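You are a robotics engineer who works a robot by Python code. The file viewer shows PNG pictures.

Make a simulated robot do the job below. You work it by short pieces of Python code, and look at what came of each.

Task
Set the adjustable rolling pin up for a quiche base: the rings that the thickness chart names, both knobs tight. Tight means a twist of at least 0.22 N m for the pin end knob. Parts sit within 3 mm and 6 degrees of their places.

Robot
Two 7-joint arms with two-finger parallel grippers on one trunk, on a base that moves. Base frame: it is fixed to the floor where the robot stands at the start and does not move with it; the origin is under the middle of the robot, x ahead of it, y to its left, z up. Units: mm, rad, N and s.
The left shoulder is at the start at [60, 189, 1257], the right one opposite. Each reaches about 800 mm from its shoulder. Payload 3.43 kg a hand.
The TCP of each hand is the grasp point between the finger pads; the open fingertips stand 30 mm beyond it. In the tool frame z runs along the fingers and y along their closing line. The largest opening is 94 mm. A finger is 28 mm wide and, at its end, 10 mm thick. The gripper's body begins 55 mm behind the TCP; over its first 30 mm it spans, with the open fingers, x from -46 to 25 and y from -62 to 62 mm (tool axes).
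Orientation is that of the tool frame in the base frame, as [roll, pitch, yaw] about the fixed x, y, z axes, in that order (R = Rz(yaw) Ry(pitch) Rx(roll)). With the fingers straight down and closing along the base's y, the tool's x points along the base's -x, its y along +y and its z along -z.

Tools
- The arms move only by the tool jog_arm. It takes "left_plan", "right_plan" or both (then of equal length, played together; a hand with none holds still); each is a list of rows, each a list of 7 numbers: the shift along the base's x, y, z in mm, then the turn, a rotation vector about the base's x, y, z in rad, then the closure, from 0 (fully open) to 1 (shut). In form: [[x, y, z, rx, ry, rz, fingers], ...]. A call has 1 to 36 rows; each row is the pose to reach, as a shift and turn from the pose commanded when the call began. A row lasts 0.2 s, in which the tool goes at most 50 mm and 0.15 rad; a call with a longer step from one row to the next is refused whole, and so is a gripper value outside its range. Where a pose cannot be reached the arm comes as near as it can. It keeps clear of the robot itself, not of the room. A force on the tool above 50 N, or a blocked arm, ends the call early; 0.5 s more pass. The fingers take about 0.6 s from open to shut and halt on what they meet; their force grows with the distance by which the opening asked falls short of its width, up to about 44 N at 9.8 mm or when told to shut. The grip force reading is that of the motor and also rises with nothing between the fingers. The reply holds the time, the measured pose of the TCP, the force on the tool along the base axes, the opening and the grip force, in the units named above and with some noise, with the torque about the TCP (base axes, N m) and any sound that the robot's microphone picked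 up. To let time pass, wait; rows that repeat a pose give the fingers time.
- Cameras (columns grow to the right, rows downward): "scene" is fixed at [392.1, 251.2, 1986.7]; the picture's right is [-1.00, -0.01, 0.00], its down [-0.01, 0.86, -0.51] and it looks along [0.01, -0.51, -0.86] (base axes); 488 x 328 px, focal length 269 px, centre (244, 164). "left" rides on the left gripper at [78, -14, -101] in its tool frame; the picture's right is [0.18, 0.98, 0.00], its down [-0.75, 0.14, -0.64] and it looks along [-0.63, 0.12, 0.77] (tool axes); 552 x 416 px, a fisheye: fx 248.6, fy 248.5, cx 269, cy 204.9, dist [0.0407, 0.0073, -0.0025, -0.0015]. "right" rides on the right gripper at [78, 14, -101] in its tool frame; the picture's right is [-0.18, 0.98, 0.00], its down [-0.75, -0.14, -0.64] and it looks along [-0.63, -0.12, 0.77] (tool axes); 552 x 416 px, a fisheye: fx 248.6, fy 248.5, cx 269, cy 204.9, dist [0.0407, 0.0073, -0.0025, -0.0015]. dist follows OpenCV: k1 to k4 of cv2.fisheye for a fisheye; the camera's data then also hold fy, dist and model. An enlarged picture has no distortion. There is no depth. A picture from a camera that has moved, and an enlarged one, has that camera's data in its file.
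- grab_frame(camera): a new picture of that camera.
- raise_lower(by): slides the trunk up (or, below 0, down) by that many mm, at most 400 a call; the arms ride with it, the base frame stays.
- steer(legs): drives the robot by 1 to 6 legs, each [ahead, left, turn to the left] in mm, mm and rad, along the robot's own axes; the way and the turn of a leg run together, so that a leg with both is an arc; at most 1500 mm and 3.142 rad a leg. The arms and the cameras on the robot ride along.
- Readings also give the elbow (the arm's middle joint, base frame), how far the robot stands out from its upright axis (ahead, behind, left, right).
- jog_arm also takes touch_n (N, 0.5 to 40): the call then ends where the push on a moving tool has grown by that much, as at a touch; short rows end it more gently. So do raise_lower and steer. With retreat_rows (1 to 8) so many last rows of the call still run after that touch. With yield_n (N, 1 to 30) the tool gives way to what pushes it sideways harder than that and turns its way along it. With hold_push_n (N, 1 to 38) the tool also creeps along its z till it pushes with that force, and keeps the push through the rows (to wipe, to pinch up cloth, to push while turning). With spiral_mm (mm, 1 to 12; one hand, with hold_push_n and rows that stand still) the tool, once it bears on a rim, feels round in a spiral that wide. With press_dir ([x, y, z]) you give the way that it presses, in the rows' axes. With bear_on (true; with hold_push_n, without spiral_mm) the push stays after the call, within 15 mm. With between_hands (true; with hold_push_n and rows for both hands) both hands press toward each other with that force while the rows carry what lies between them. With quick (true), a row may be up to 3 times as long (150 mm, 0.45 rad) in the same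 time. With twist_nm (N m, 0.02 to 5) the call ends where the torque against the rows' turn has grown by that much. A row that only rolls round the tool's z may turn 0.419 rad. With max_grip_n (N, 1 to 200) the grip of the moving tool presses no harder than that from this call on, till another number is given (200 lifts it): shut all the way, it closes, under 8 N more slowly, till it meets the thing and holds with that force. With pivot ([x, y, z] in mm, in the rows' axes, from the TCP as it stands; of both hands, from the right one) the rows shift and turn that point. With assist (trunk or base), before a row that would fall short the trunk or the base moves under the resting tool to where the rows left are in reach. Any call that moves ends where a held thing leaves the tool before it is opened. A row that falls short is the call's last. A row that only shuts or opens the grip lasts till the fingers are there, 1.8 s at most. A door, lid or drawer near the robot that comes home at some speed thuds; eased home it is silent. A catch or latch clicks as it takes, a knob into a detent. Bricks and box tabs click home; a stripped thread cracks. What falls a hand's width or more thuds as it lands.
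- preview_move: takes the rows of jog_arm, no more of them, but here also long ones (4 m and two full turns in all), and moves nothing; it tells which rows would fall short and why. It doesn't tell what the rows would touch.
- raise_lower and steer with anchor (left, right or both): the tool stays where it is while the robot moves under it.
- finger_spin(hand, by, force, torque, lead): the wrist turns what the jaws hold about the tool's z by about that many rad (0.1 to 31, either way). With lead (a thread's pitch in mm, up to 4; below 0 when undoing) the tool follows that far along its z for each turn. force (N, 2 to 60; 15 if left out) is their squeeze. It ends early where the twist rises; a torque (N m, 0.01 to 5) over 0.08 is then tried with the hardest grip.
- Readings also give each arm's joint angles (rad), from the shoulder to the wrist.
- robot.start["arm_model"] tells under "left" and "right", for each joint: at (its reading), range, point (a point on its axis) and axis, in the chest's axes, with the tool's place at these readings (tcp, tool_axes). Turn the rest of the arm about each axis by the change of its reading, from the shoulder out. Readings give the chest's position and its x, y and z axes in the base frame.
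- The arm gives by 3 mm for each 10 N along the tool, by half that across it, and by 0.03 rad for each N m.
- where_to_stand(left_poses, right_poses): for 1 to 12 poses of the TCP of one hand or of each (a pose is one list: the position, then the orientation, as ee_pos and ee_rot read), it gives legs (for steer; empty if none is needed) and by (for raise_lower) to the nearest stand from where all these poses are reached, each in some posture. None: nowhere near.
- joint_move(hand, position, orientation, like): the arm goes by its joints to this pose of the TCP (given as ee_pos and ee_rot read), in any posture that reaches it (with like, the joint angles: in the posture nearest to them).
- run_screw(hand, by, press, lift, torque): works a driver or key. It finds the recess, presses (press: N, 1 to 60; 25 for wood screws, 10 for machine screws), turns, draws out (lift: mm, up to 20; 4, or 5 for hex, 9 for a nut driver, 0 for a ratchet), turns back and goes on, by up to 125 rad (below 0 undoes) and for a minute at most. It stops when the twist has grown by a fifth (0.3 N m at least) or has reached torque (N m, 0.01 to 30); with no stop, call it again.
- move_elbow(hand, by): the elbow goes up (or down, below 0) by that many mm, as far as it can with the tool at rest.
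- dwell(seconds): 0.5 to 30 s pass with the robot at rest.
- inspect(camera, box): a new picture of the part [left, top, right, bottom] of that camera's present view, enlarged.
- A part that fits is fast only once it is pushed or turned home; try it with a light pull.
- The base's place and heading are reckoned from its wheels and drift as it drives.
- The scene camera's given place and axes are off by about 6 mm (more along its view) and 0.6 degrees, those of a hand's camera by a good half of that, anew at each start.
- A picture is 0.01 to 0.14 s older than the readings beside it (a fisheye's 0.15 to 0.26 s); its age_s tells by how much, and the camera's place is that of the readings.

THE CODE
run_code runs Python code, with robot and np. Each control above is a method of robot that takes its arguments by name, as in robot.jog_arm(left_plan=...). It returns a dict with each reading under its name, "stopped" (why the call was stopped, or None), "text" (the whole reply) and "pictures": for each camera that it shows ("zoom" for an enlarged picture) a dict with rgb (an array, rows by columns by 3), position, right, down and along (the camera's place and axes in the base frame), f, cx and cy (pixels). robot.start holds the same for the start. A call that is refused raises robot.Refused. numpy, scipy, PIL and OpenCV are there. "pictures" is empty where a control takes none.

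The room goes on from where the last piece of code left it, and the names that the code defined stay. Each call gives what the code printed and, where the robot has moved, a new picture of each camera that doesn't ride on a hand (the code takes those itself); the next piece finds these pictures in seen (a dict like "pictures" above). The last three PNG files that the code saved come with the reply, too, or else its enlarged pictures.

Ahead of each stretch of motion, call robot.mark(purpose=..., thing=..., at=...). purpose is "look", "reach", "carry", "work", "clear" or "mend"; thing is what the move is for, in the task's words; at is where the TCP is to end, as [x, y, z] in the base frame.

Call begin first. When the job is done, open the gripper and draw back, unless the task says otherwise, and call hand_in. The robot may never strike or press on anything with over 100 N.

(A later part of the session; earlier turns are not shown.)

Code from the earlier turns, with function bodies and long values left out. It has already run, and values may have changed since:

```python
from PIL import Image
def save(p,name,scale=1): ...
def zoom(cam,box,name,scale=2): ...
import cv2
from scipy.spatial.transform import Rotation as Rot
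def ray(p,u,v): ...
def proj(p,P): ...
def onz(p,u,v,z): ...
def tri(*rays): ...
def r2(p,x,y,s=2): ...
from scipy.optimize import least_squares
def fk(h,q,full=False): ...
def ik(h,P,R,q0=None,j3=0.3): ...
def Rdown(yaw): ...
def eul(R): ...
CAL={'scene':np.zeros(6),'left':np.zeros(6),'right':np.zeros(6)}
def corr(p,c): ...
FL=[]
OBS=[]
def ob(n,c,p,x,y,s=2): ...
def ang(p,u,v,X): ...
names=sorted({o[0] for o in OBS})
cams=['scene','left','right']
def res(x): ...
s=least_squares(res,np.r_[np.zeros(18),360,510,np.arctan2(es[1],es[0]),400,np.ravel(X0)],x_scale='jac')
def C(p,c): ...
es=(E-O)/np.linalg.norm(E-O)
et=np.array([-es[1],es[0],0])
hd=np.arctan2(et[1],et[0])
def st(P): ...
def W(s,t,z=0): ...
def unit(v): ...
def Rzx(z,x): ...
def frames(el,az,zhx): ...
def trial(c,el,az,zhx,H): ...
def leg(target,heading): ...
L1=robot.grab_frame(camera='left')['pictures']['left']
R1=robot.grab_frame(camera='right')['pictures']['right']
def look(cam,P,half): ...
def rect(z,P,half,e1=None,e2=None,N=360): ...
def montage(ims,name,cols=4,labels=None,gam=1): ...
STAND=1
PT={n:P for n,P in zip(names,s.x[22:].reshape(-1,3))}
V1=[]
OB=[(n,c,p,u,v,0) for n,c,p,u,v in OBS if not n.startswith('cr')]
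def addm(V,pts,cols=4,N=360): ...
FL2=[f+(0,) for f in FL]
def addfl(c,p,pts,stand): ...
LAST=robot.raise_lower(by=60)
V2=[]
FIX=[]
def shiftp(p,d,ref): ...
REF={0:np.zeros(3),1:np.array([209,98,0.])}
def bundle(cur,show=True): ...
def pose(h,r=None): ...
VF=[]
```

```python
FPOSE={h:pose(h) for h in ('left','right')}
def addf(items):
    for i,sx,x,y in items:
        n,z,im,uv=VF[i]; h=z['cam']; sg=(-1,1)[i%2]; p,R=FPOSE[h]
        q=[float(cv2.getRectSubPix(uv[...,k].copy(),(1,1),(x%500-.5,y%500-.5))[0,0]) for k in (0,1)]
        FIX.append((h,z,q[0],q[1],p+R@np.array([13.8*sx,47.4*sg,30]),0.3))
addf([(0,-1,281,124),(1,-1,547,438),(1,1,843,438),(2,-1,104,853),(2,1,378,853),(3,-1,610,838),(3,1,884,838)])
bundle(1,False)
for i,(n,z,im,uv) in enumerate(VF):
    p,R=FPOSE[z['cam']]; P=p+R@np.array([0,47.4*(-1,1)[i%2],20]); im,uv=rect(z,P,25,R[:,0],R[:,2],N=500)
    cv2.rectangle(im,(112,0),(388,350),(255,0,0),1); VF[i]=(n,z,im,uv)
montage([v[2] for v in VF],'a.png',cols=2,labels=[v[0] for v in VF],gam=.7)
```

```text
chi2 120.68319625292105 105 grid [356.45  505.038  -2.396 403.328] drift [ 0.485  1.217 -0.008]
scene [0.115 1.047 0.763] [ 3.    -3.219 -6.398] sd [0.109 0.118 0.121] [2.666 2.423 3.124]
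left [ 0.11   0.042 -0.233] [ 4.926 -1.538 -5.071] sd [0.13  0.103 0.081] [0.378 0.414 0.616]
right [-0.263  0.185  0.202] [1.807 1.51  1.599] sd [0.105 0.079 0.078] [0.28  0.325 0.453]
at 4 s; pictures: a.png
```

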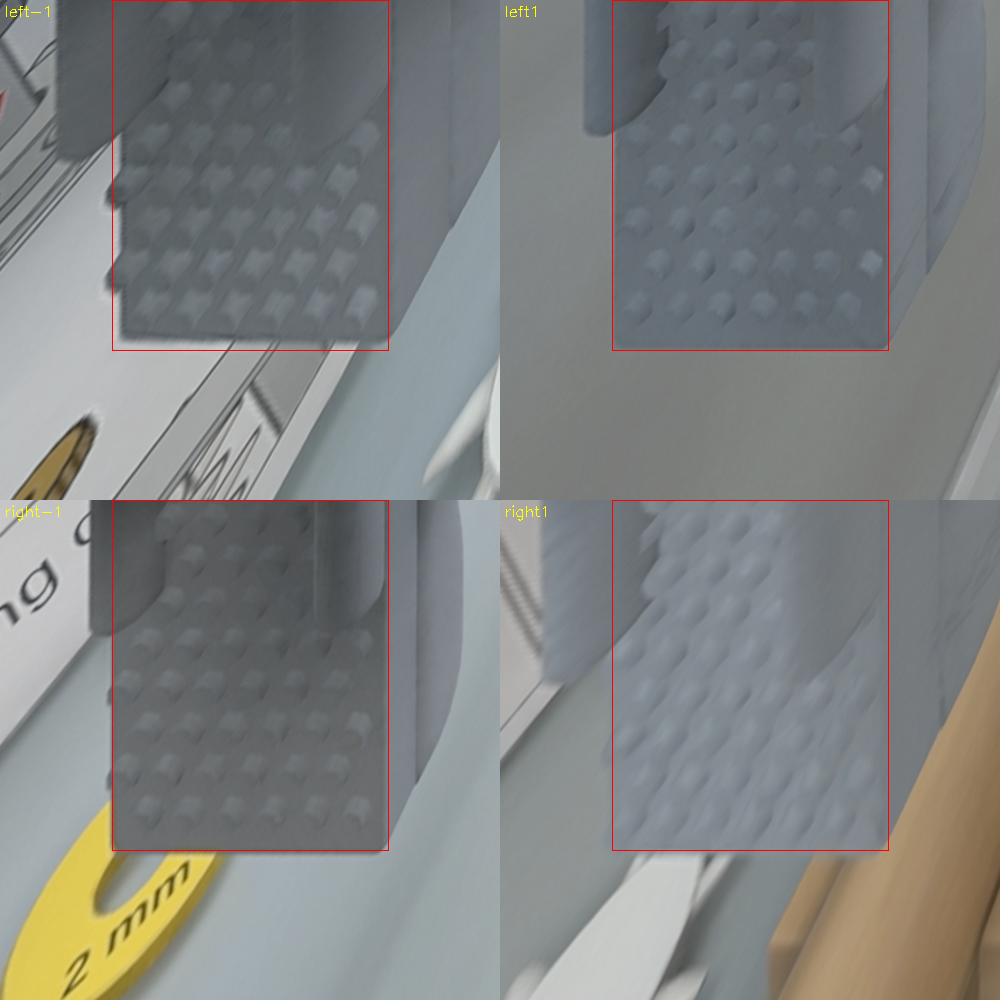

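```python
addf([(0,1,392,342)]); bundle(1)
from scipy.spatial.transform import Slerp
from scipy.ndimage import gaussian_filter1d
GR={'left':0.,'right':0.}
def clo(mm): return float(np.clip(1-mm/94,0,1))
def dense(h,wps,v,w,smooth):
    p0,R0=pose(h); Ps=[p0]+[np.array(k[0],float) for k in wps]; Rs=[R0]+[k[1] for k in wps]; Gs=[GR[h]]
    for k in wps: Gs.append(Gs[-1] if len(k)<3 or k[2] is None else k[2])
    T=[0]
    for i in range(len(wps)): T.append(T[-1]+max(np.linalg.norm(Ps[i+1]-Ps[i])/v,Rot.from_matrix(Rs[i+1]@Rs[i].T).magnitude()/w,.05))
    t=np.linspace(0,T[-1],400); P=np.stack([np.interp(t,T,np.array(Ps)[:,k]) for k in range(3)],1); Q=Slerp(T,Rot.from_matrix(Rs))(t).as_quat(); G=np.interp(t,T,Gs)
    for i in range(1,len(Q)):
        if Q[i]@Q[i-1]<0: Q[i]*=-1
    X=np.c_[P,Q]
    if len(wps)>1 and smooth>0:
        Xe=np.r_[2*X[0]-X[:0:-1],X,2*X[-1]-X[-2::-1]]; X=gaussian_filter1d(Xe,smooth*400/T[-1],axis=0)[399:799]
    return X,G,T[-1],p0,R0
def mkrows(left=None,right=None,v=36,w=.11,smooth=.5,n=None):
    D={h:dense(h,k,v,w,smooth) for h,k in (('left',left),('right',right)) if k}
    if n is None: n=min(36,int(np.ceil(max(d[2] for d in D.values())))+2)
    sp=np.minimum(1,np.minimum(np.arange(n)+1,n-np.arange(n))/3.); u=np.cumsum(sp)/sp.sum(); out={}
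    for h,(X,G,T,p0,R0) in D.items():
        rows=[]
        for a in u:
            x=np.array([np.interp(a*399,np.arange(400),X[:,k]) for k in range(7)])
            rows.append([float(z) for z in np.r_[x[:3]-p0,(Rot.from_quat(x[3:])*Rot.from_matrix(R0).inv()).as_rotvec(),np.clip(np.interp(a*399,np.arange(400),G),0,1)]])
        out[h+'_plan']=rows
    return out
def brief(r=None):
    r=LAST if r is None else r
    print('t',r['clock'],'stopped:',r['stopped'],{k:v for k,v in r.items() if k not in robot.start and k!='pictures'})
    for h in ('left','right'):
        print(' ',h,r[h+'_ee_pos'],r[h+'_ee_rot'],'F',r[h+'_force'],'T',r[h+'_torque'],'open',r[h+'_opening'],r[h+'_grip_force'],'q',r[h+'_joint angles'])
def run(rows,**kw):
    global LAST
    LAST=robot.jog_arm(**rows,**kw)
    for h in GR:
        if h+'_plan' in rows: GR[h]=rows[h+'_plan'][-1][6]
    brief()
def mark(p,t,at): robot.mark(purpose=p,thing=t,at=[float(x) for x in at])
pc=(PT['studL']+PT['studR'])/2; pa=PT['studL']-PT['studR']; print(np.linalg.norm(pa)); pa[2]=0; pa=unit(pa); print(pc,pa,-es)
DOWN=np.array([0,0,-1.]); UP=-DOWN
Rpin=Rzx(DOWN,pa); RL=Rdown(hd)
rows=mkrows(left=[(PT['ringA']+[0,0,75],RL,clo(72))],right=[(pc+[0,0,95],Rpin,clo(72))])
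print(len(rows['left_plan'])); print(robot.preview_move(**rows)['text'])
```

```text
chi2 121.01634363845152 107 grid [356.414 505.067  -2.396 403.321] drift [ 0.454  1.21  -0.008]
scene [0.116 1.048 0.767] [ 2.965 -3.2   -6.502] sd [0.109 0.118 0.121] [2.664 2.423 3.118]
left [ 0.107  0.03  -0.232] [ 5.011 -1.563 -4.909] sd [0.129 0.101 0.079] [0.334 0.395 0.49 ]
right [-0.264  0.18   0.206] [1.819 1.503 1.612] sd [0.104 0.079 0.078] [0.279 0.323 0.453]
blue [ 340.722 -391.077  879.848] [598.319 119.024 879.848] [0.974 2.499 3.932]
knobA [ 707.667 -140.226  897.383] [159.023 186.804 897.383] [0.649 0.61  1.252]
ringA [702.821  -5.471 877.233] [ 70.437  85.144 877.233] [0.674 0.536 1.427]
spacer [ 440.653 -412.353  879.835] [539.931 202.868 879.835] [1.28  1.827 2.64 ]
star [ 511.696 -304.511  878.299] [414.358 172.73  878.299] [0.622 0.824 1.072]
star2 [ 655.248 -202.356  879.107] [239.754 196.313 879.107] [0.595 0.61  0.994]
studL [643.33  -47.015 919.407] [142.255  74.793 919.407] [0.514 0.439 1.177]
studR [ 395.754 -274.954  922.007] [478.769  71.897 922.007] [1.029 0.995 2.521]
336.53600450770085
[ 519.542 -160.985  920.707] [0.736 0.677 0.   ] [ 0.73   0.684 -0.   ]
17
every row is in reach
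at 4 s; pictures: scene
```

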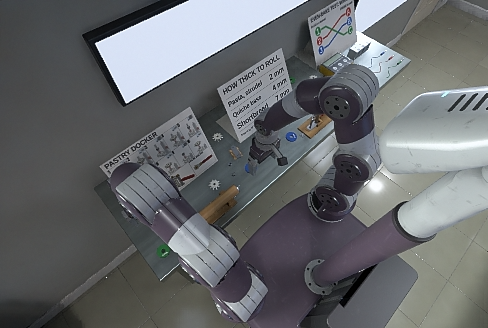

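```python
mark('reach','rolling pin',pc+[0,0,95])
run(rows)
def views(spec,name='a.png',half=30):
    V=[]
    for cam,ns in spec:
        for n in ns:
            try: z=look(cam,PT[n],half)
            except Exception as e: print(n,e); continue
            im,uv=rect(z,PT[n],half); V.append((n,z,im,uv))
    montage([v[2] for v in V],name,labels=[v[1]['cam']+' '+v[0] for v in V],gam=.7); return V
def both(name='b.png'):
    a=[robot.grab_frame(camera=c)['pictures'][c] for c in ('left','right')]
    Image.fromarray(np.hstack([x['rgb'] for x in a]).astype(np.uint8)).resize((1656,624),Image.LANCZOS).save(name); return a
V3=views([('left',['ringA','knobA','star2','studL','star']),('right',['studL','star2','star','knobA','ringA'])]); _=both()
```

```text
t 9.0 stopped: None {"left joints allow a turn about the tool's z of": [2.618, -3.316], "right joints allow a turn about the tool's z of": [0.698, -5.061]}
  left [701.3, -5.1, 952.6] [-3.139, 0.003, 2.323] F [-0.6, 0.1, 0.9] T [0.0, -0.03, 0.02] open 72.0 0.1 q [0.276, 0.829, 0.552, 1.583, 0.023, 0.176, -0.298]
  right [518.6, -160.0, 1017.8] [-3.141, -0.001, 0.746] F [-0.2, 0.3, -0.1] T [0.01, -0.02, -0.01] open 71.8 0.1 q [-0.611, 0.805, 0.349, 1.588, 0.002, 0.396, 2.187]
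studL -44 is not a number from 0 to 416
knobA -35 is not a number from 0 to 416
ringA -102 is not a number from 0 to 416
at 9 s; pictures: scene, a.png, b.png
```

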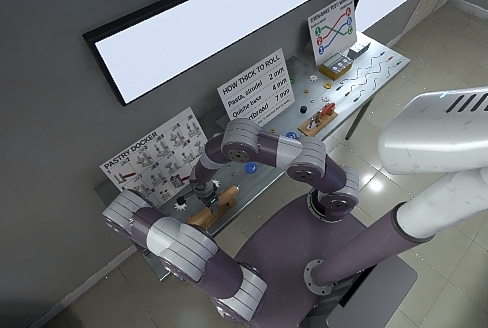

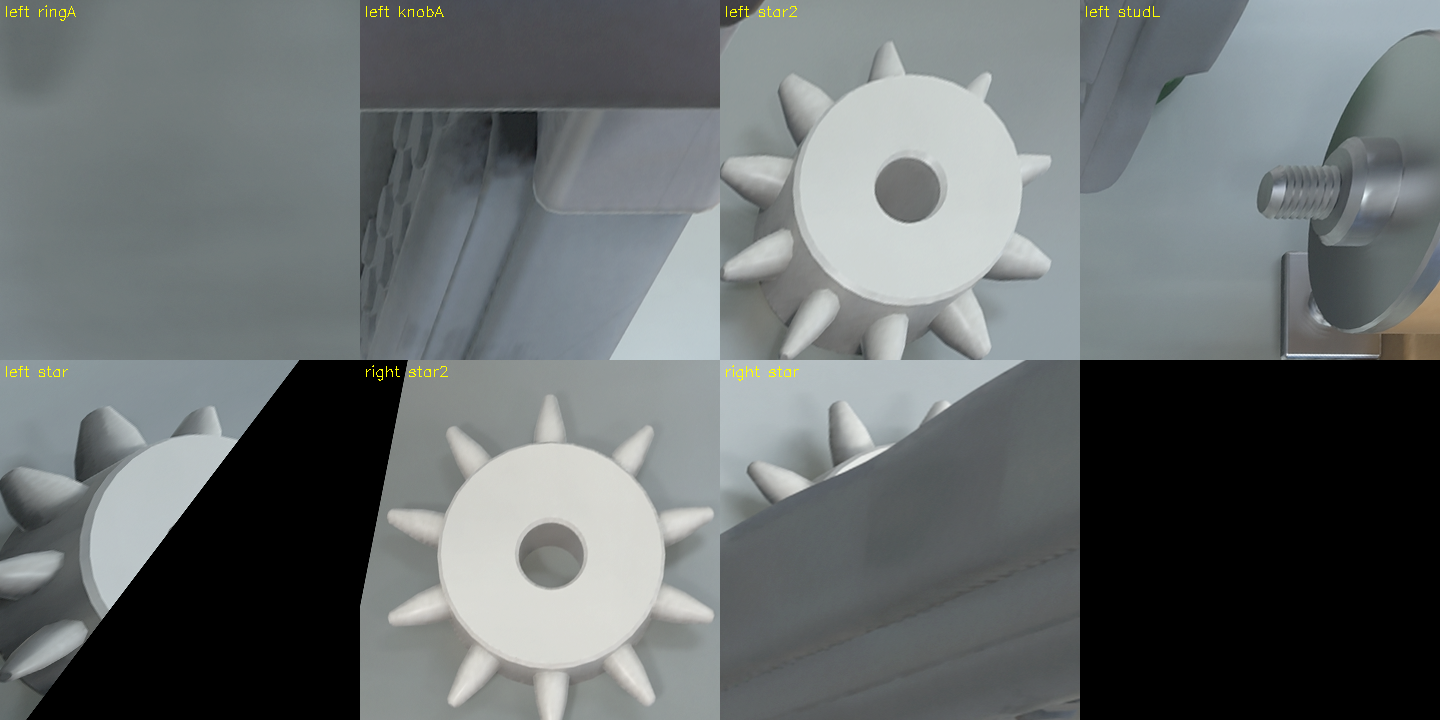

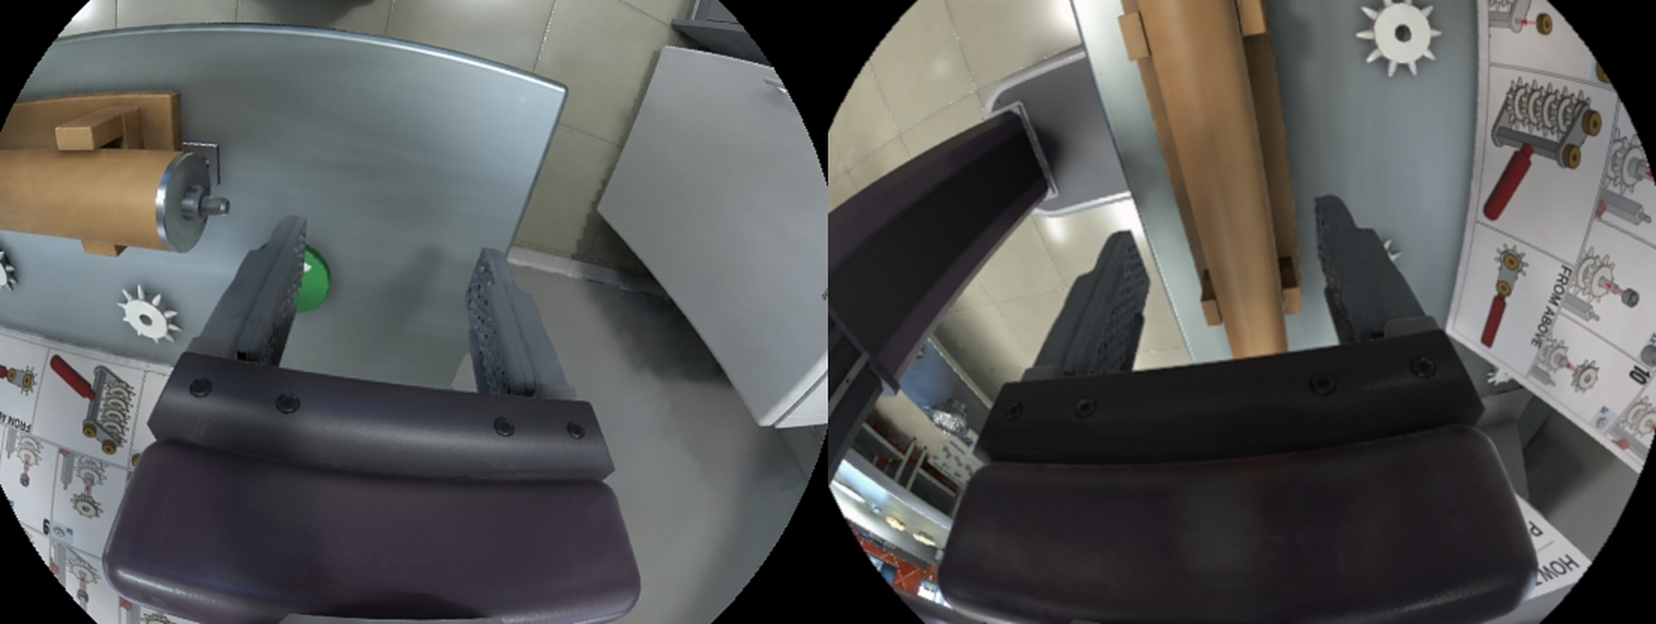

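```python
print(LAST['text'])
Zs=zoom('scene',[135,195,217,275],'a.png')
Lz=zoom('left',[150,130,270,240],'b.png'); Lz['cam']='left'; Lz['stand']=1
Zt=zoom('scene',[270,60,360,150],'c.png')
```

```text
clock: 9.0
left_ee_pos: [701.3, -5.1, 952.6]
left_ee_rot: [-3.139, 0.003, 2.323]
left_force: [-0.6, 0.1, 0.9]
left_torque: [0.0, -0.03, 0.02]
left_opening: 72.0
left_grip_force: 0.1
left_joint angles: [0.276, 0.829, 0.552, 1.583, 0.023, 0.176, -0.298]
left_elbow: [628.7, 42.2, 1418.6]
right_ee_pos: [518.6, -160.0, 1017.8]
right_ee_rot: [-3.141, -0.001, 0.746]
right_force: [-0.2, 0.3, -0.1]
right_torque: [0.01, -0.02, -0.01]
right_opening: 71.8
right_grip_force: 0.1
right_joint angles: [-0.611, 0.805, 0.349, 1.588, 0.002, 0.396, 2.187]
right_elbow: [382.3, -131.7, 1456.1]
left joints allow a turn about the tool's z of: [2.618, -3.316]
right joints allow a turn about the tool's z of: [0.698, -5.061]
trunk travel left (down, up): [-889.0, 101.0]
robot x, y, heading: [209.0, 98.0, -0.816]
stands out: [457.0, 245.0, 339.0, 279.0]
chest position: [213.2, 96.9, 1317.1]
chest axes: [[0.6837, -0.7298, -0.0018], [0.7298, 0.6837, -0.0011], [0.002, -0.0006, 1.0]]
at 9 s; pictures: a.png, b.png, c.png
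```

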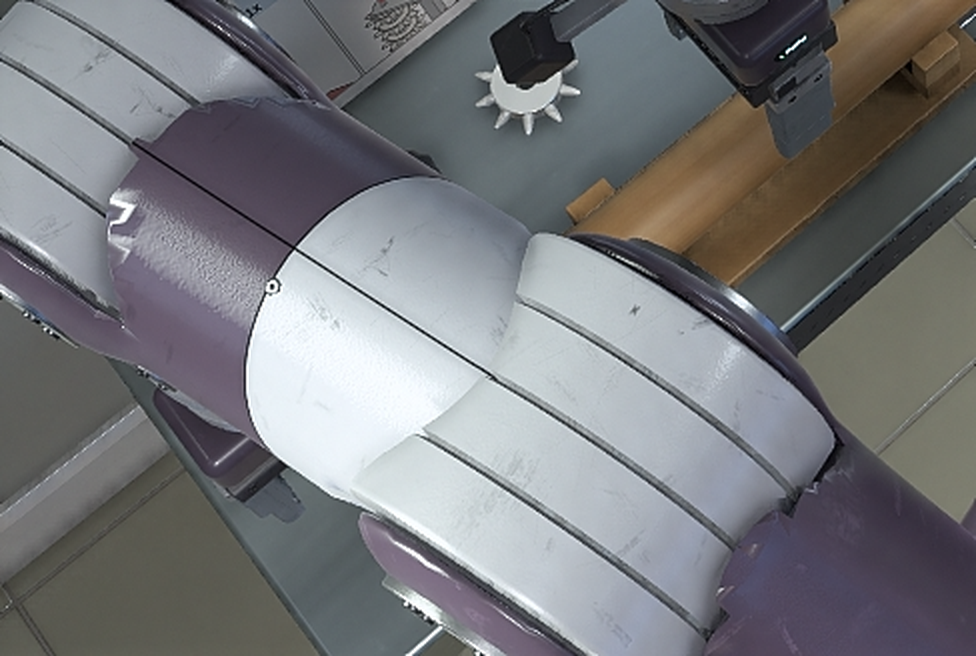

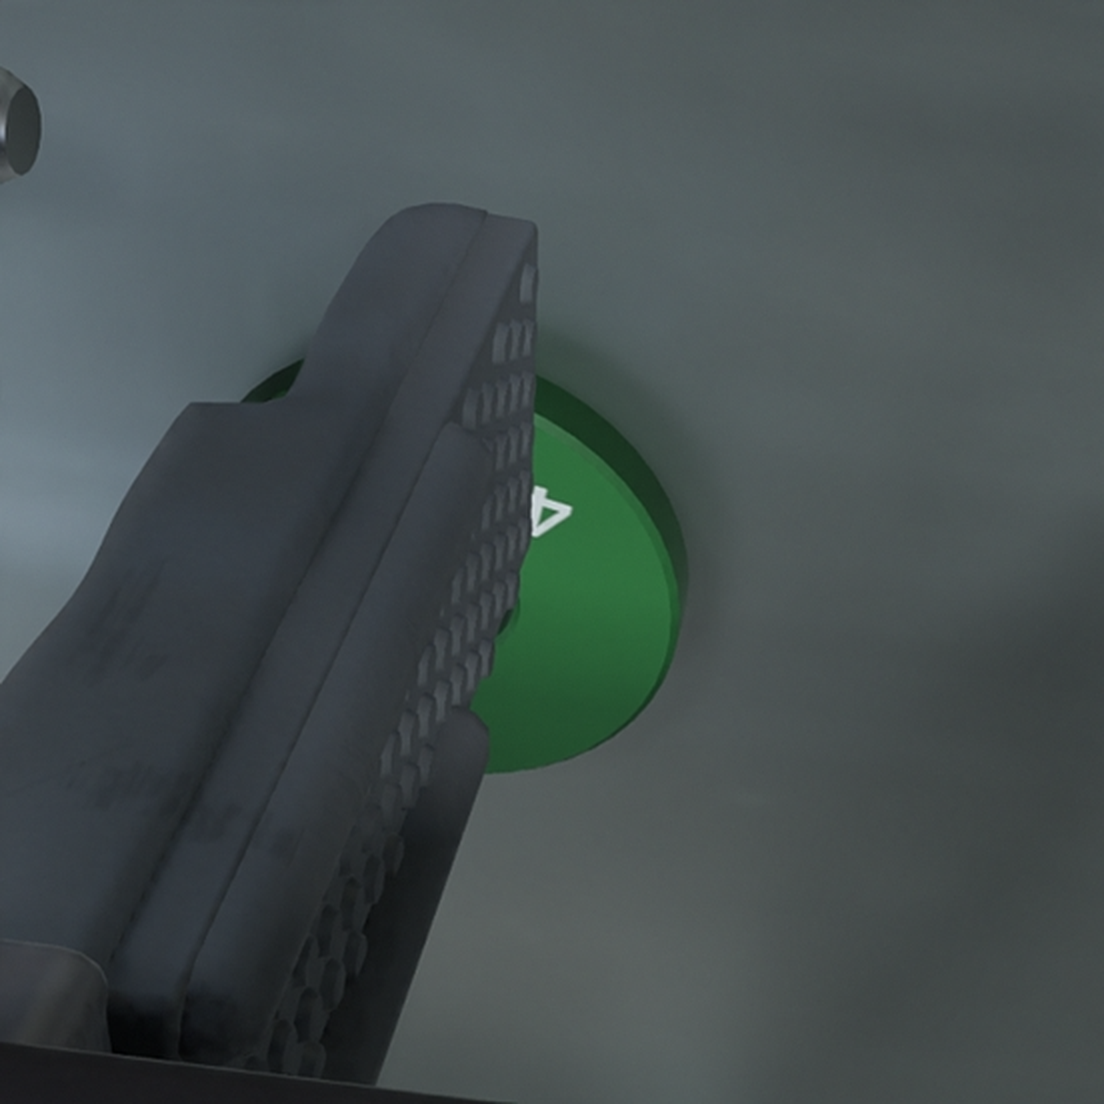

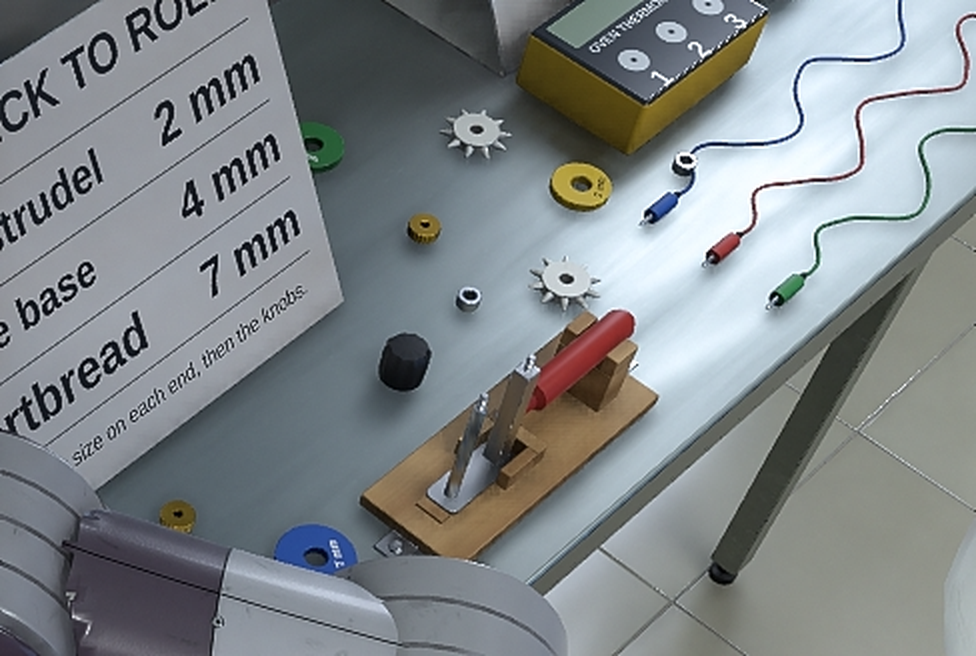

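```python
addm(V3,[(911,186),(1272,191),(551,553)]); bundle(1)
def circ(P):
    P=np.array(P)[:,:2]; A=np.c_[2*P,np.ones(len(P))]; x=np.linalg.lstsq(A,(P**2).sum(1),rcond=None)[0]; return x[:2],np.sqrt(x[2]+x[:2]@x[:2])
zr=PT['ringA'][2]
c,r=circ([onz(C(Lz,'left'),x/2,y/2,zr-.7) for x,y in [(490,772),(560,760),(620,725),(660,680),(681,600),(655,510),(600,452),(540,416),(285,395)]]); print(c,r)
PT['ringA2']=np.r_[c,zr]; print(st(PT['ringA2']))
pc=(PT['studL']+PT['studR'])/2; pc[2]=PT['studL'][2]
z=look('right',pc+40*pa,110); im,uv=rect(z,pc,120,N=960)
for k in (-22,22): cv2.line(im,(0,480+4*k),(960,480+4*k),(255,0,0),1)
Image.fromarray(im).save('a.png')
im,_=rect(Lz,PT['ringA2'],40,N=480); cv2.circle(im,(240,240),int(26*6),(255,0,0),1); Image.fromarray(im).save('b.png')
```

```text
chi2 171.23287175439293 113 grid [360.222 502.878  -2.395 402.703] drift [ 0.815  2.268 -0.009]
scene [0.08  1.094 0.684] [ 3.305 -3.563 -4.792] sd [0.105 0.109 0.113] [2.587 2.419 3.124]
left [ 0.591 -0.088 -0.306] [ 5.404 -0.261 -4.873] sd [0.083 0.084 0.062] [0.305 0.292 0.485]
right [-0.122  0.146  0.087] [1.981 1.894 1.367] sd [0.077 0.069 0.067] [0.266 0.262 0.414]
blue [ 339.608 -389.182  882.367] [597.835 116.879 882.367] [0.89  2.365 3.855]
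knobA [ 705.885 -139.487  897.599] [159.818 185.047 897.599] [0.595 0.547 1.106]
ringA [701.275  -4.748 877.067] [ 71.07   83.56  877.067] [0.657 0.443 1.303]
spacer [ 439.077 -410.528  881.784] [539.834 200.458 881.784] [1.195 1.722 2.586]
star [ 510.03  -303.465  879.58 ] [414.859 170.828 879.58 ] [0.512 0.742 0.998]
star2 [ 652.89  -201.353  879.889] [240.789 193.968 879.889] [0.328 0.4   0.659]
studL [640.844 -46.343 920.666] [143.61   72.603 920.666] [0.314 0.367 0.697]
studR [ 394.429 -273.842  923.84 ] [478.976  70.179 923.84 ] [0.973 0.894 2.445]
[699.39  -83.457] 25.641935591120003
[126.255 139.714 877.067]
at 9 s; pictures: a.png, b.png
```

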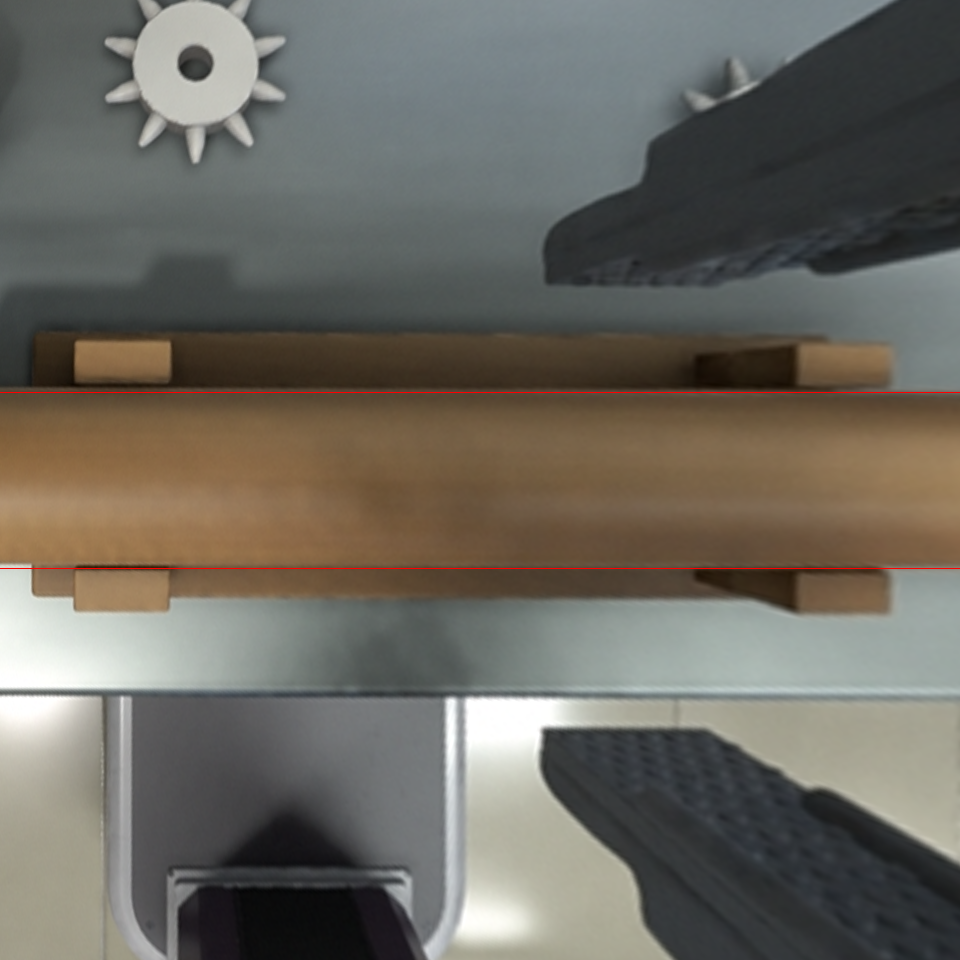

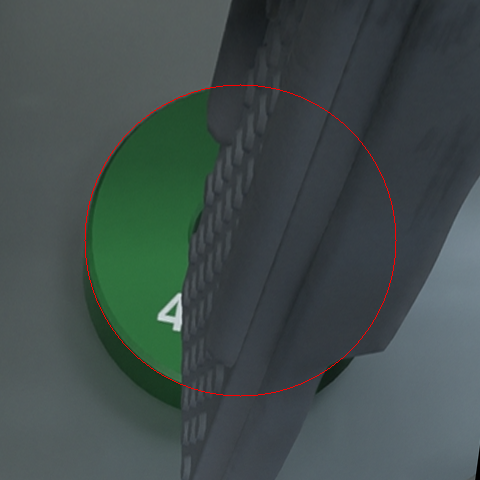

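```python
pg=pc+0.5*et; pg[2]=921.5
mark('reach','rolling pin',pg)
rows=mkrows(right=[(pg,Rpin,clo(66))],v=30)
rows['right_plan'].append(rows['right_plan'][-1][:6]+[1.0])
run(rows)
PINPOSE=pose('right'); _=both()
```

```text
t 11.5 stopped: None {"right joints allow a turn about the tool's z of": [0.698, -5.061]}
  left [700.9, -5.2, 952.4] [-3.137, 0.003, 2.323] F [-0.1, -0.5, 1.1] T [0.01, -0.02, 0.0] open 72.0 0.1 q [0.276, 0.829, 0.552, 1.585, 0.023, 0.175, -0.298]
  right [517.7, -159.4, 920.8] [-3.141, 0.007, 0.748] F [-0.2, -0.3, 0.3] T [-0.21, 0.2, -0.01] open 48.3 43.8 q [-0.613, 1.072, 0.382, 1.401, -0.016, 0.288, 2.203]
at 12 s; pictures: scene, b.png
```

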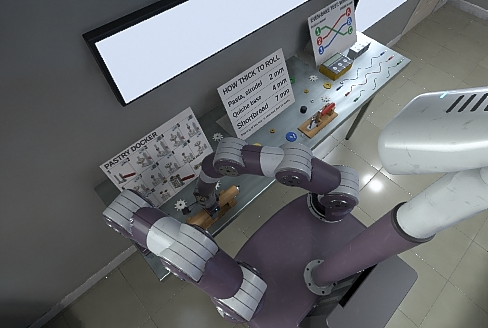

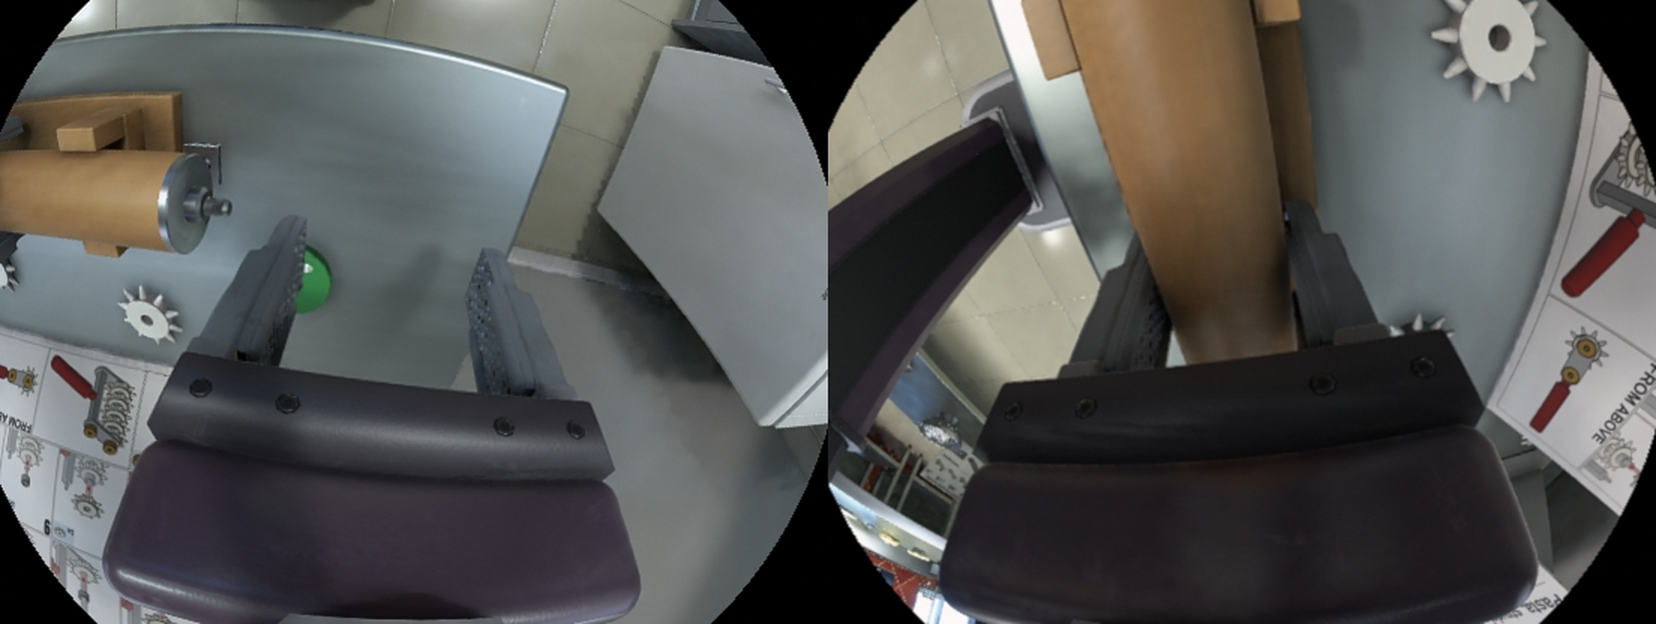

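```python
def chest():
    x,y,h=LAST['robot x, y, heading']; return np.array([x,y,0.]),Rot.from_euler('z',h).as_matrix()
B,Rb_=chest()
a_,zh_=frames(37,31,18)
Cw=B+Rb_@np.array([490,-68,1090]); Rw=Rb_@Rzx(zh_,a_)
mark('carry','rolling pin',Cw)
run({'right_plan':[[0,0,4,0,0,0,1],[0,0,9,0,0,0,1],[0,0,14,0,0,0,1]]},touch_n=15)
p,R=pose('right')
Rmid=Slerp([0,1],Rot.from_matrix([R,Rw]))(0.12).as_matrix()
RA=Rdown(hd-np.radians(37))
pl,Rl=pose('left')
rows=mkrows(right=[(p+[0,0,45],R),(p+[0,0,100]+35*es+15*et,Rmid),(Cw,Rw)],left=[(pl+[0,0,1],Rl),(PT['ringA2']+[0,0,58],RA,clo(68))],v=30,w=.09)
n=len(rows['left_plan']); k=6
rows['left_plan']=[[0,0,0,0,0,0,GR['left']]]*k+mkrows(left=[(PT['ringA2']+[0,0,62],RA,clo(68))],n=n-k)['left_plan']
print(np.array(rows['left_plan']),np.array(rows['right_plan'])); print(robot.preview_move(**rows)['text'])
```

```text
t 12.6 stopped: None {"right joints allow a turn about the tool's z of": [0.698, -5.061]}
  left [701.1, -5.3, 952.4] [-3.137, 0.003, 2.323] F [0.3, -0.1, -0.8] T [0.0, 0.0, -0.02] open 72.0 0.0 q [0.276, 0.829, 0.552, 1.585, 0.023, 0.175, -0.298]
  right [518.3, -160.8, 934.9] [-3.141, 0.007, 0.747] F [-0.4, 0.2, -4.5] T [0.0, -0.04, 0.04] open 48.3 43.9 q [-0.613, 1.028, 0.384, 1.431, -0.017, 0.3, 2.206]
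[[  0.      0.      0.      0.      0.      0.      0.234]
 [  0.      0.      0.      0.      0.      0.      0.234]
 [  0.      0.      0.      0.      0.      0.      0.234]
 [  0.      0.      0.      0.      0.      0.      0.234]
 [  0.      0.      0.      0.      0.      0.      0.234]
 [  0.      0.      0.      0.      0.      0.      0.234]
 [ -0.095  -4.342  -0.741   0.     -0.     -0.036   0.236]
 [ -0.285 -13.026  -2.222   0.001  -0.     -0.108   0.241]
 [ -0.57  -26.052  -4.444   0.002  -0.001  -0.215   0.248]
 [ -0.855 -39.079  -6.666   0.002  -0.001  -0.323   0.255]
 [ -1.14  -52.105  -8.888   0.003  -0.002  -0.43    0.262]
 [ -1.425 -65.131 -11.111   0.004  -0.002  -0.538   0.27 ]
 [ -1.615 -73.815 -12.592   0.004  -0.003  -0.609   0.274]
 [ -1.71  -78.157 -13.333   0.005  -0.003  -0.645   0.277]] [[  -0.011   -0.026    9.914    0.      -0.       0.       1.   ]
 [  -0.279   -0.637   29.551    0.001   -0.001    0.001    1.   ]
 [  -3.628   -8.275   56.715    0.011   -0.017    0.012    1.   ]
 [ -10.042  -23.069   81.165    0.032   -0.048    0.034    1.   ]
 [ -14.913  -37.862   99.773    0.06    -0.091    0.064    1.   ]
 [ -16.461  -51.414  108.278    0.1     -0.152    0.107    1.   ]
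 [ -17.417  -64.744  114.984    0.142   -0.216    0.153    1.   ]
 [ -18.366  -78.072  121.67     0.185   -0.281    0.198    1.   ]
 [ -19.316  -91.4    128.356    0.227   -0.345    0.243    1.   ]
 [ -20.265 -104.728  135.042    0.269   -0.409    0.289    1.   ]
 [ -21.214 -118.055  141.728    0.312   -0.473    0.334    1.   ]
 [ -22.164 -131.383  148.414    0.354   -0.538    0.379    1.   ]
 [ -22.797 -140.268  152.871    0.382   -0.58     0.409    1.   ]
 [ -23.113 -144.711  155.1      0.396   -0.602    0.425    1.   ]]
every row is in reach
at 13 s; pictures: scene
```

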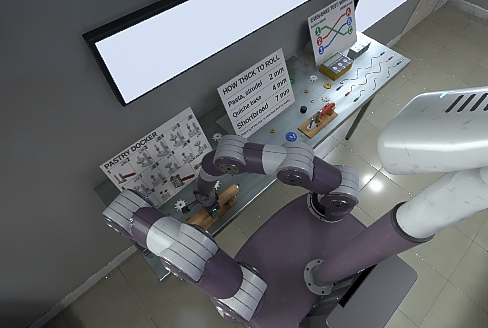

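```python
run(rows)
V4=views([('left',['ringA2','knobA','star2'])],half=32); _=both()
```

```text
t 16.7 stopped: None {"left joints allow a turn about the tool's z of": [2.269, -3.665], "right joints allow a turn about the tool's z of": [2.618, -3.316]}
  left [698.6, -82.4, 940.8] [-3.141, -0.003, 1.684] F [1.2, -0.2, 0.0] T [-0.02, 0.02, 0.01] open 69.0 0.1 q [0.108, 0.962, 0.471, 1.407, -0.007, 0.302, -0.742]
  right [495.0, -305.1, 1090.3] [2.835, -0.652, 1.287] F [0.1, 0.4, -4.2] T [0.0, 0.01, -0.01] open 48.3 44.2 q [0.031, 0.644, 0.63, 1.299, 0.963, 0.916, 0.365]
at 17 s; pictures: scene, a.png, b.png
```

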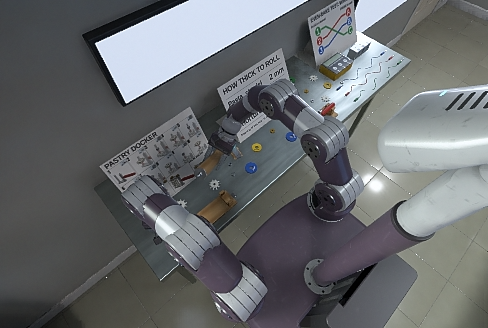

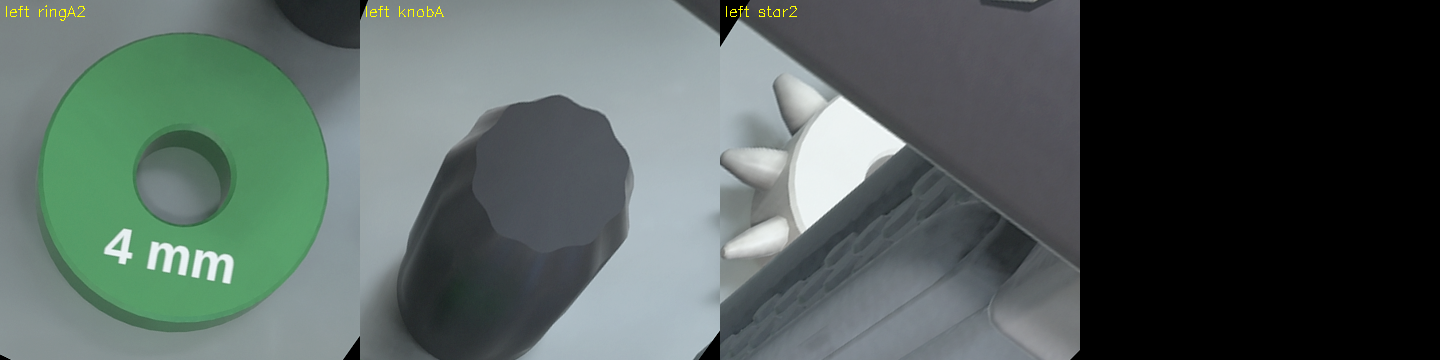

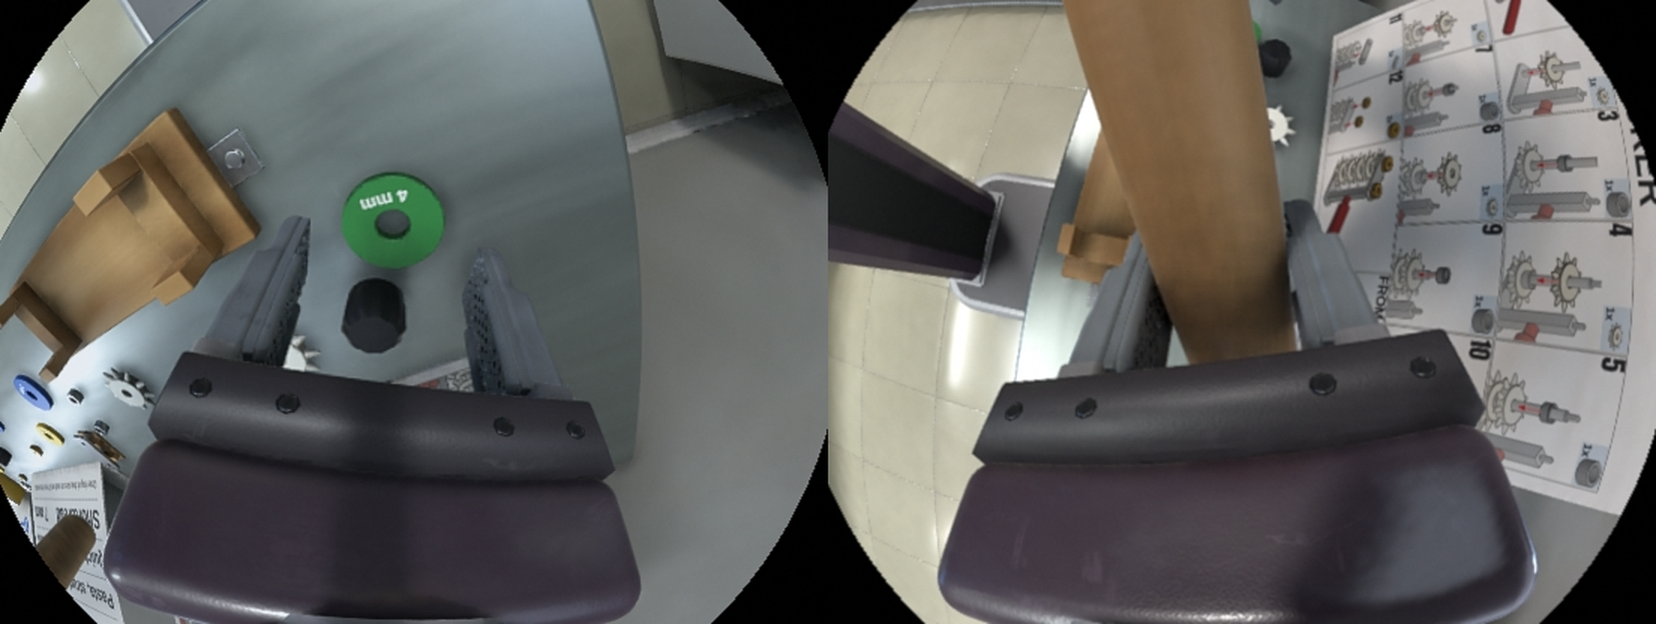

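```python
addm(V4,[(552,174)])
rg=PT['ringA2']+(185-180)/5.625*es-(176-180)/5.625*et
bundle(1)
addm(V4,[(185,176)]); o=OB.pop(); rg=onz(C(o[2],'left'),o[3],o[4],PT['ringA'][2]); print(rg)
tg=np.r_[rg[:2],900.0]
mark('reach','4 mm ring',tg)
run(mkrows(left=[(tg,RA,clo(66))],v=20),touch_n=5)
V5=views([('left',['ringA2'])],half=40)
p,R=pose('left'); z=V5[0][1]
im,_=rect(z,p+R@[0,0,p[2]-876.7],40,R[:,1],-R[:,0],N=800); cv2.circle(im,(400,400),260,(255,0,0),1); cv2.circle(im,(400,400),92,(255,0,0),1); Image.fromarray(im).save('a.png')
```

```text
chi2 183.0591523464114 115 grid [359.891 503.522  -2.395 402.381] drift [ 0.743  1.983 -0.009]
scene [0.082 1.063 0.675] [ 3.831 -3.559 -3.642] sd [0.105 0.109 0.113] [2.598 2.414 3.103]
left [ 0.591 -0.146 -0.343] [ 5.573 -0.303 -4.947] sd [0.077 0.082 0.061] [0.301 0.276 0.485]
right [-0.158  0.178  0.085] [1.902 1.837 1.24 ] sd [0.075 0.069 0.065] [0.267 0.26  0.41 ]
blue [ 339.831 -389.209  882.513] [597.692 117.052 882.513] [0.889 2.36  3.849]
knobA [ 704.693 -139.001  900.094] [160.356 183.877 900.094] [0.292 0.491 0.706]
ringA [700.912  -4.905 877.795] [ 71.442  83.425 877.795] [0.645 0.42  1.261]
spacer [ 439.231 -410.374  882.171] [539.617 200.452 882.171] [1.192 1.709 2.576]
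star [ 509.926 -303.258  880.288] [414.794 170.605 880.288] [0.504 0.732 0.964]
star2 [ 652.746 -201.253  880.365] [240.826 193.797 880.365] [0.317 0.394 0.642]
studL [640.733 -46.405 920.728] [143.733  72.573 920.728] [0.304 0.36  0.693]
studR [ 394.523 -273.814  924.117] [478.888  70.223 924.117] [0.972 0.891 2.442]
[699.085 -84.182 877.795]
t 18.8 stopped: None {"left joints allow a turn about the tool's z of": [2.269, -3.665]}
  left [701.0, -83.6, 899.6] [3.138, 0.006, 1.676] F [1.2, 0.3, 3.3] T [0.0, 0.06, 0.03] open 65.7 0.0 q [0.105, 1.084, 0.471, 1.316, -0.005, 0.262, -0.749]
  right [495.2, -304.9, 1090.4] [2.835, -0.652, 1.287] F [0.2, 1.0, -4.3] T [-0.03, -0.01, 0.03] open 48.3 44.0 q [0.031, 0.644, 0.63, 1.299, 0.963, 0.916, 0.365]
at 19 s; pictures: scene, a.png
```

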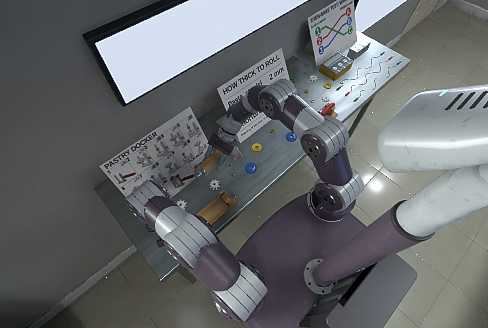

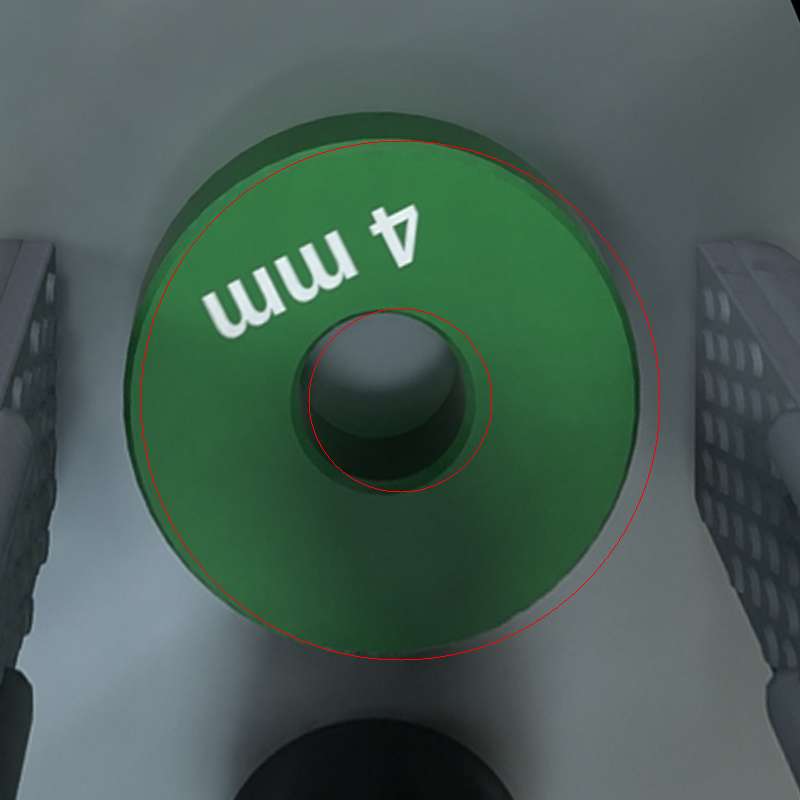

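```python
p,R=pose('left'); d=R@[0,-1.5,0]+[0,0,0.9]
run({'left_plan':[list(d)+[0,0,0,GR['left']],list(d)+[0,0,0,1.0]]})
assert 46<LAST['left_opening']<56
def pinax(sg=1):
    p,R=pose('right'); return p,sg*R[:,0]
c,a=pinax(); RLw=Rzx(-a,Rb_@[-1,0,0])
so=c+a*(167+30+45)-30*RLw[:,0]
p,R=pose('left')
def mix(R0,R1,f): return Slerp([0,1],Rot.from_matrix([R0,R1]))(f).as_matrix()
rows=mkrows(left=[(p+[0,0,70],R),(B+Rb_@[440,190,1190],mix(R,RLw,.75)),(so,RLw)])
r=robot.preview_move(**rows); print(r['text'],len(rows['left_plan']))
if r['text'].startswith('every row'):
    mark('carry','4 mm ring',so); run(rows); _=both()
```

```text
t 20.1 stopped: None {"left joints allow a turn about the tool's z of": [2.269, -3.665]}
  left [696.7, -84.5, 899.5] [3.132, 0.0, 1.673] F [-0.6, -0.5, 0.0] T [0.02, 0.02, 0.0] open 50.7 43.7 q [0.099, 1.082, 0.473, 1.318, -0.023, 0.26, -0.726]
  right [495.1, -304.9, 1090.4] [2.835, -0.652, 1.287] F [0.4, 0.2, -4.4] T [-0.01, 0.01, -0.01] open 48.3 43.8 q [0.031, 0.644, 0.63, 1.299, 0.963, 0.916, 0.365]
every row is in reach 16
t 23.8 stopped: None {"left joints allow a turn about the tool's z of": [1.92, -4.363]}
  left [573.5, -135.3, 1246.3] [-2.247, 0.269, 2.645] F [-0.6, -1.3, 0.1] T [-0.01, -0.01, 0.01] open 50.7 44.4 q [0.208, -0.03, 0.637, 2.011, 1.464, 0.866, -1.243]
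  right [495.3, -304.7, 1090.3] [2.823, -0.649, 1.294] F [-0.2, 0.4, -4.0] T [0.02, 0.01, -0.03] open 48.3 44.0 q [0.03, 0.648, 0.637, 1.295, 0.976, 0.908, 0.347]
at 24 s; pictures: scene, b.png
```

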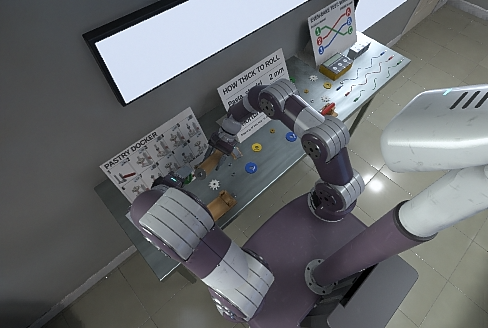

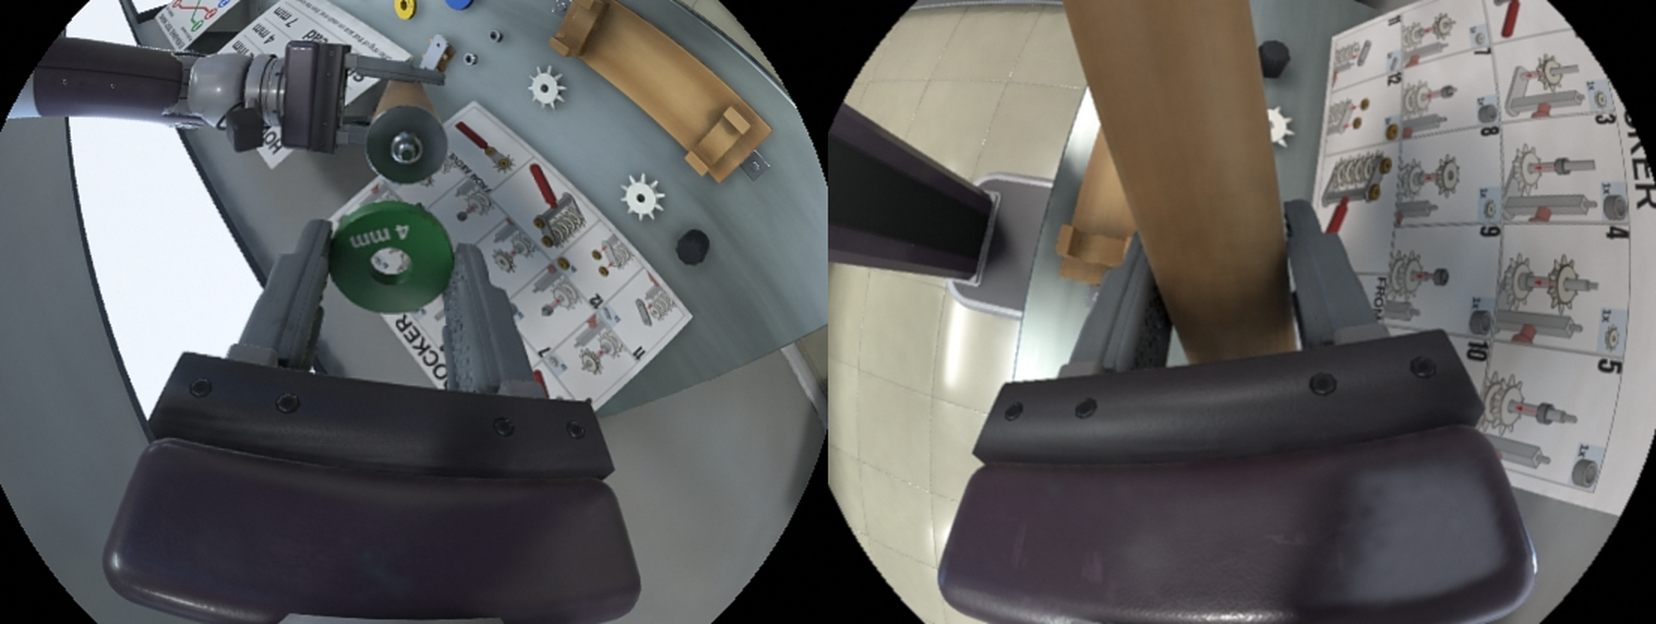

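```python
def ring3(c,n,r,k=90):
    n=unit(n); u=unit(np.cross(n,[.3,.5,.81])); v=np.cross(n,u); t=np.linspace(0,2*np.pi,k,endpoint=False)
    return c+r*(np.outer(np.cos(t),u)+np.outer(np.sin(t),v))
def overlay(z,curves,name,scale=2,gam=.7):
    im=cv2.resize((255*(z['rgb']/255.)**gam).astype(np.uint8),None,fx=scale,fy=scale,interpolation=cv2.INTER_CUBIC)
    for P in curves:
        for u,v in proj(C(z,z['cam']),P)*scale: cv2.circle(im,(int(u),int(v)),1,(255,0,0),-1)
    Image.fromarray(im).save(name)
def pincurves(tip,a): return [ring3(tip,a,2.9,16),ring3(tip-a*19,a,8,30),ring3(tip-a*19.5,a,22)]+[ring3(tip-a*d,a,22,40) for d in (315,)]
c,a=pinax(); p,R=pose('left')
zp=look('left',c+a*100,48); overlay(zp,pincurves(c+a*167.5,a),'a.png')
zg=look('left',p+R@[0,0,24],30); overlay(zg,[ring3(p+R@[0,0,23.5],R[:,2],26),ring3(p+R@[0,0,23],R[:,2],9.2,40),ring3(p+R@[0,0,30.3],R[:,2],8.4,20),ring3(p+R@[0,0,30.3],R[:,2],26,40)],'b.png')
```

```text
at 24 s; pictures: a.png, b.png
```

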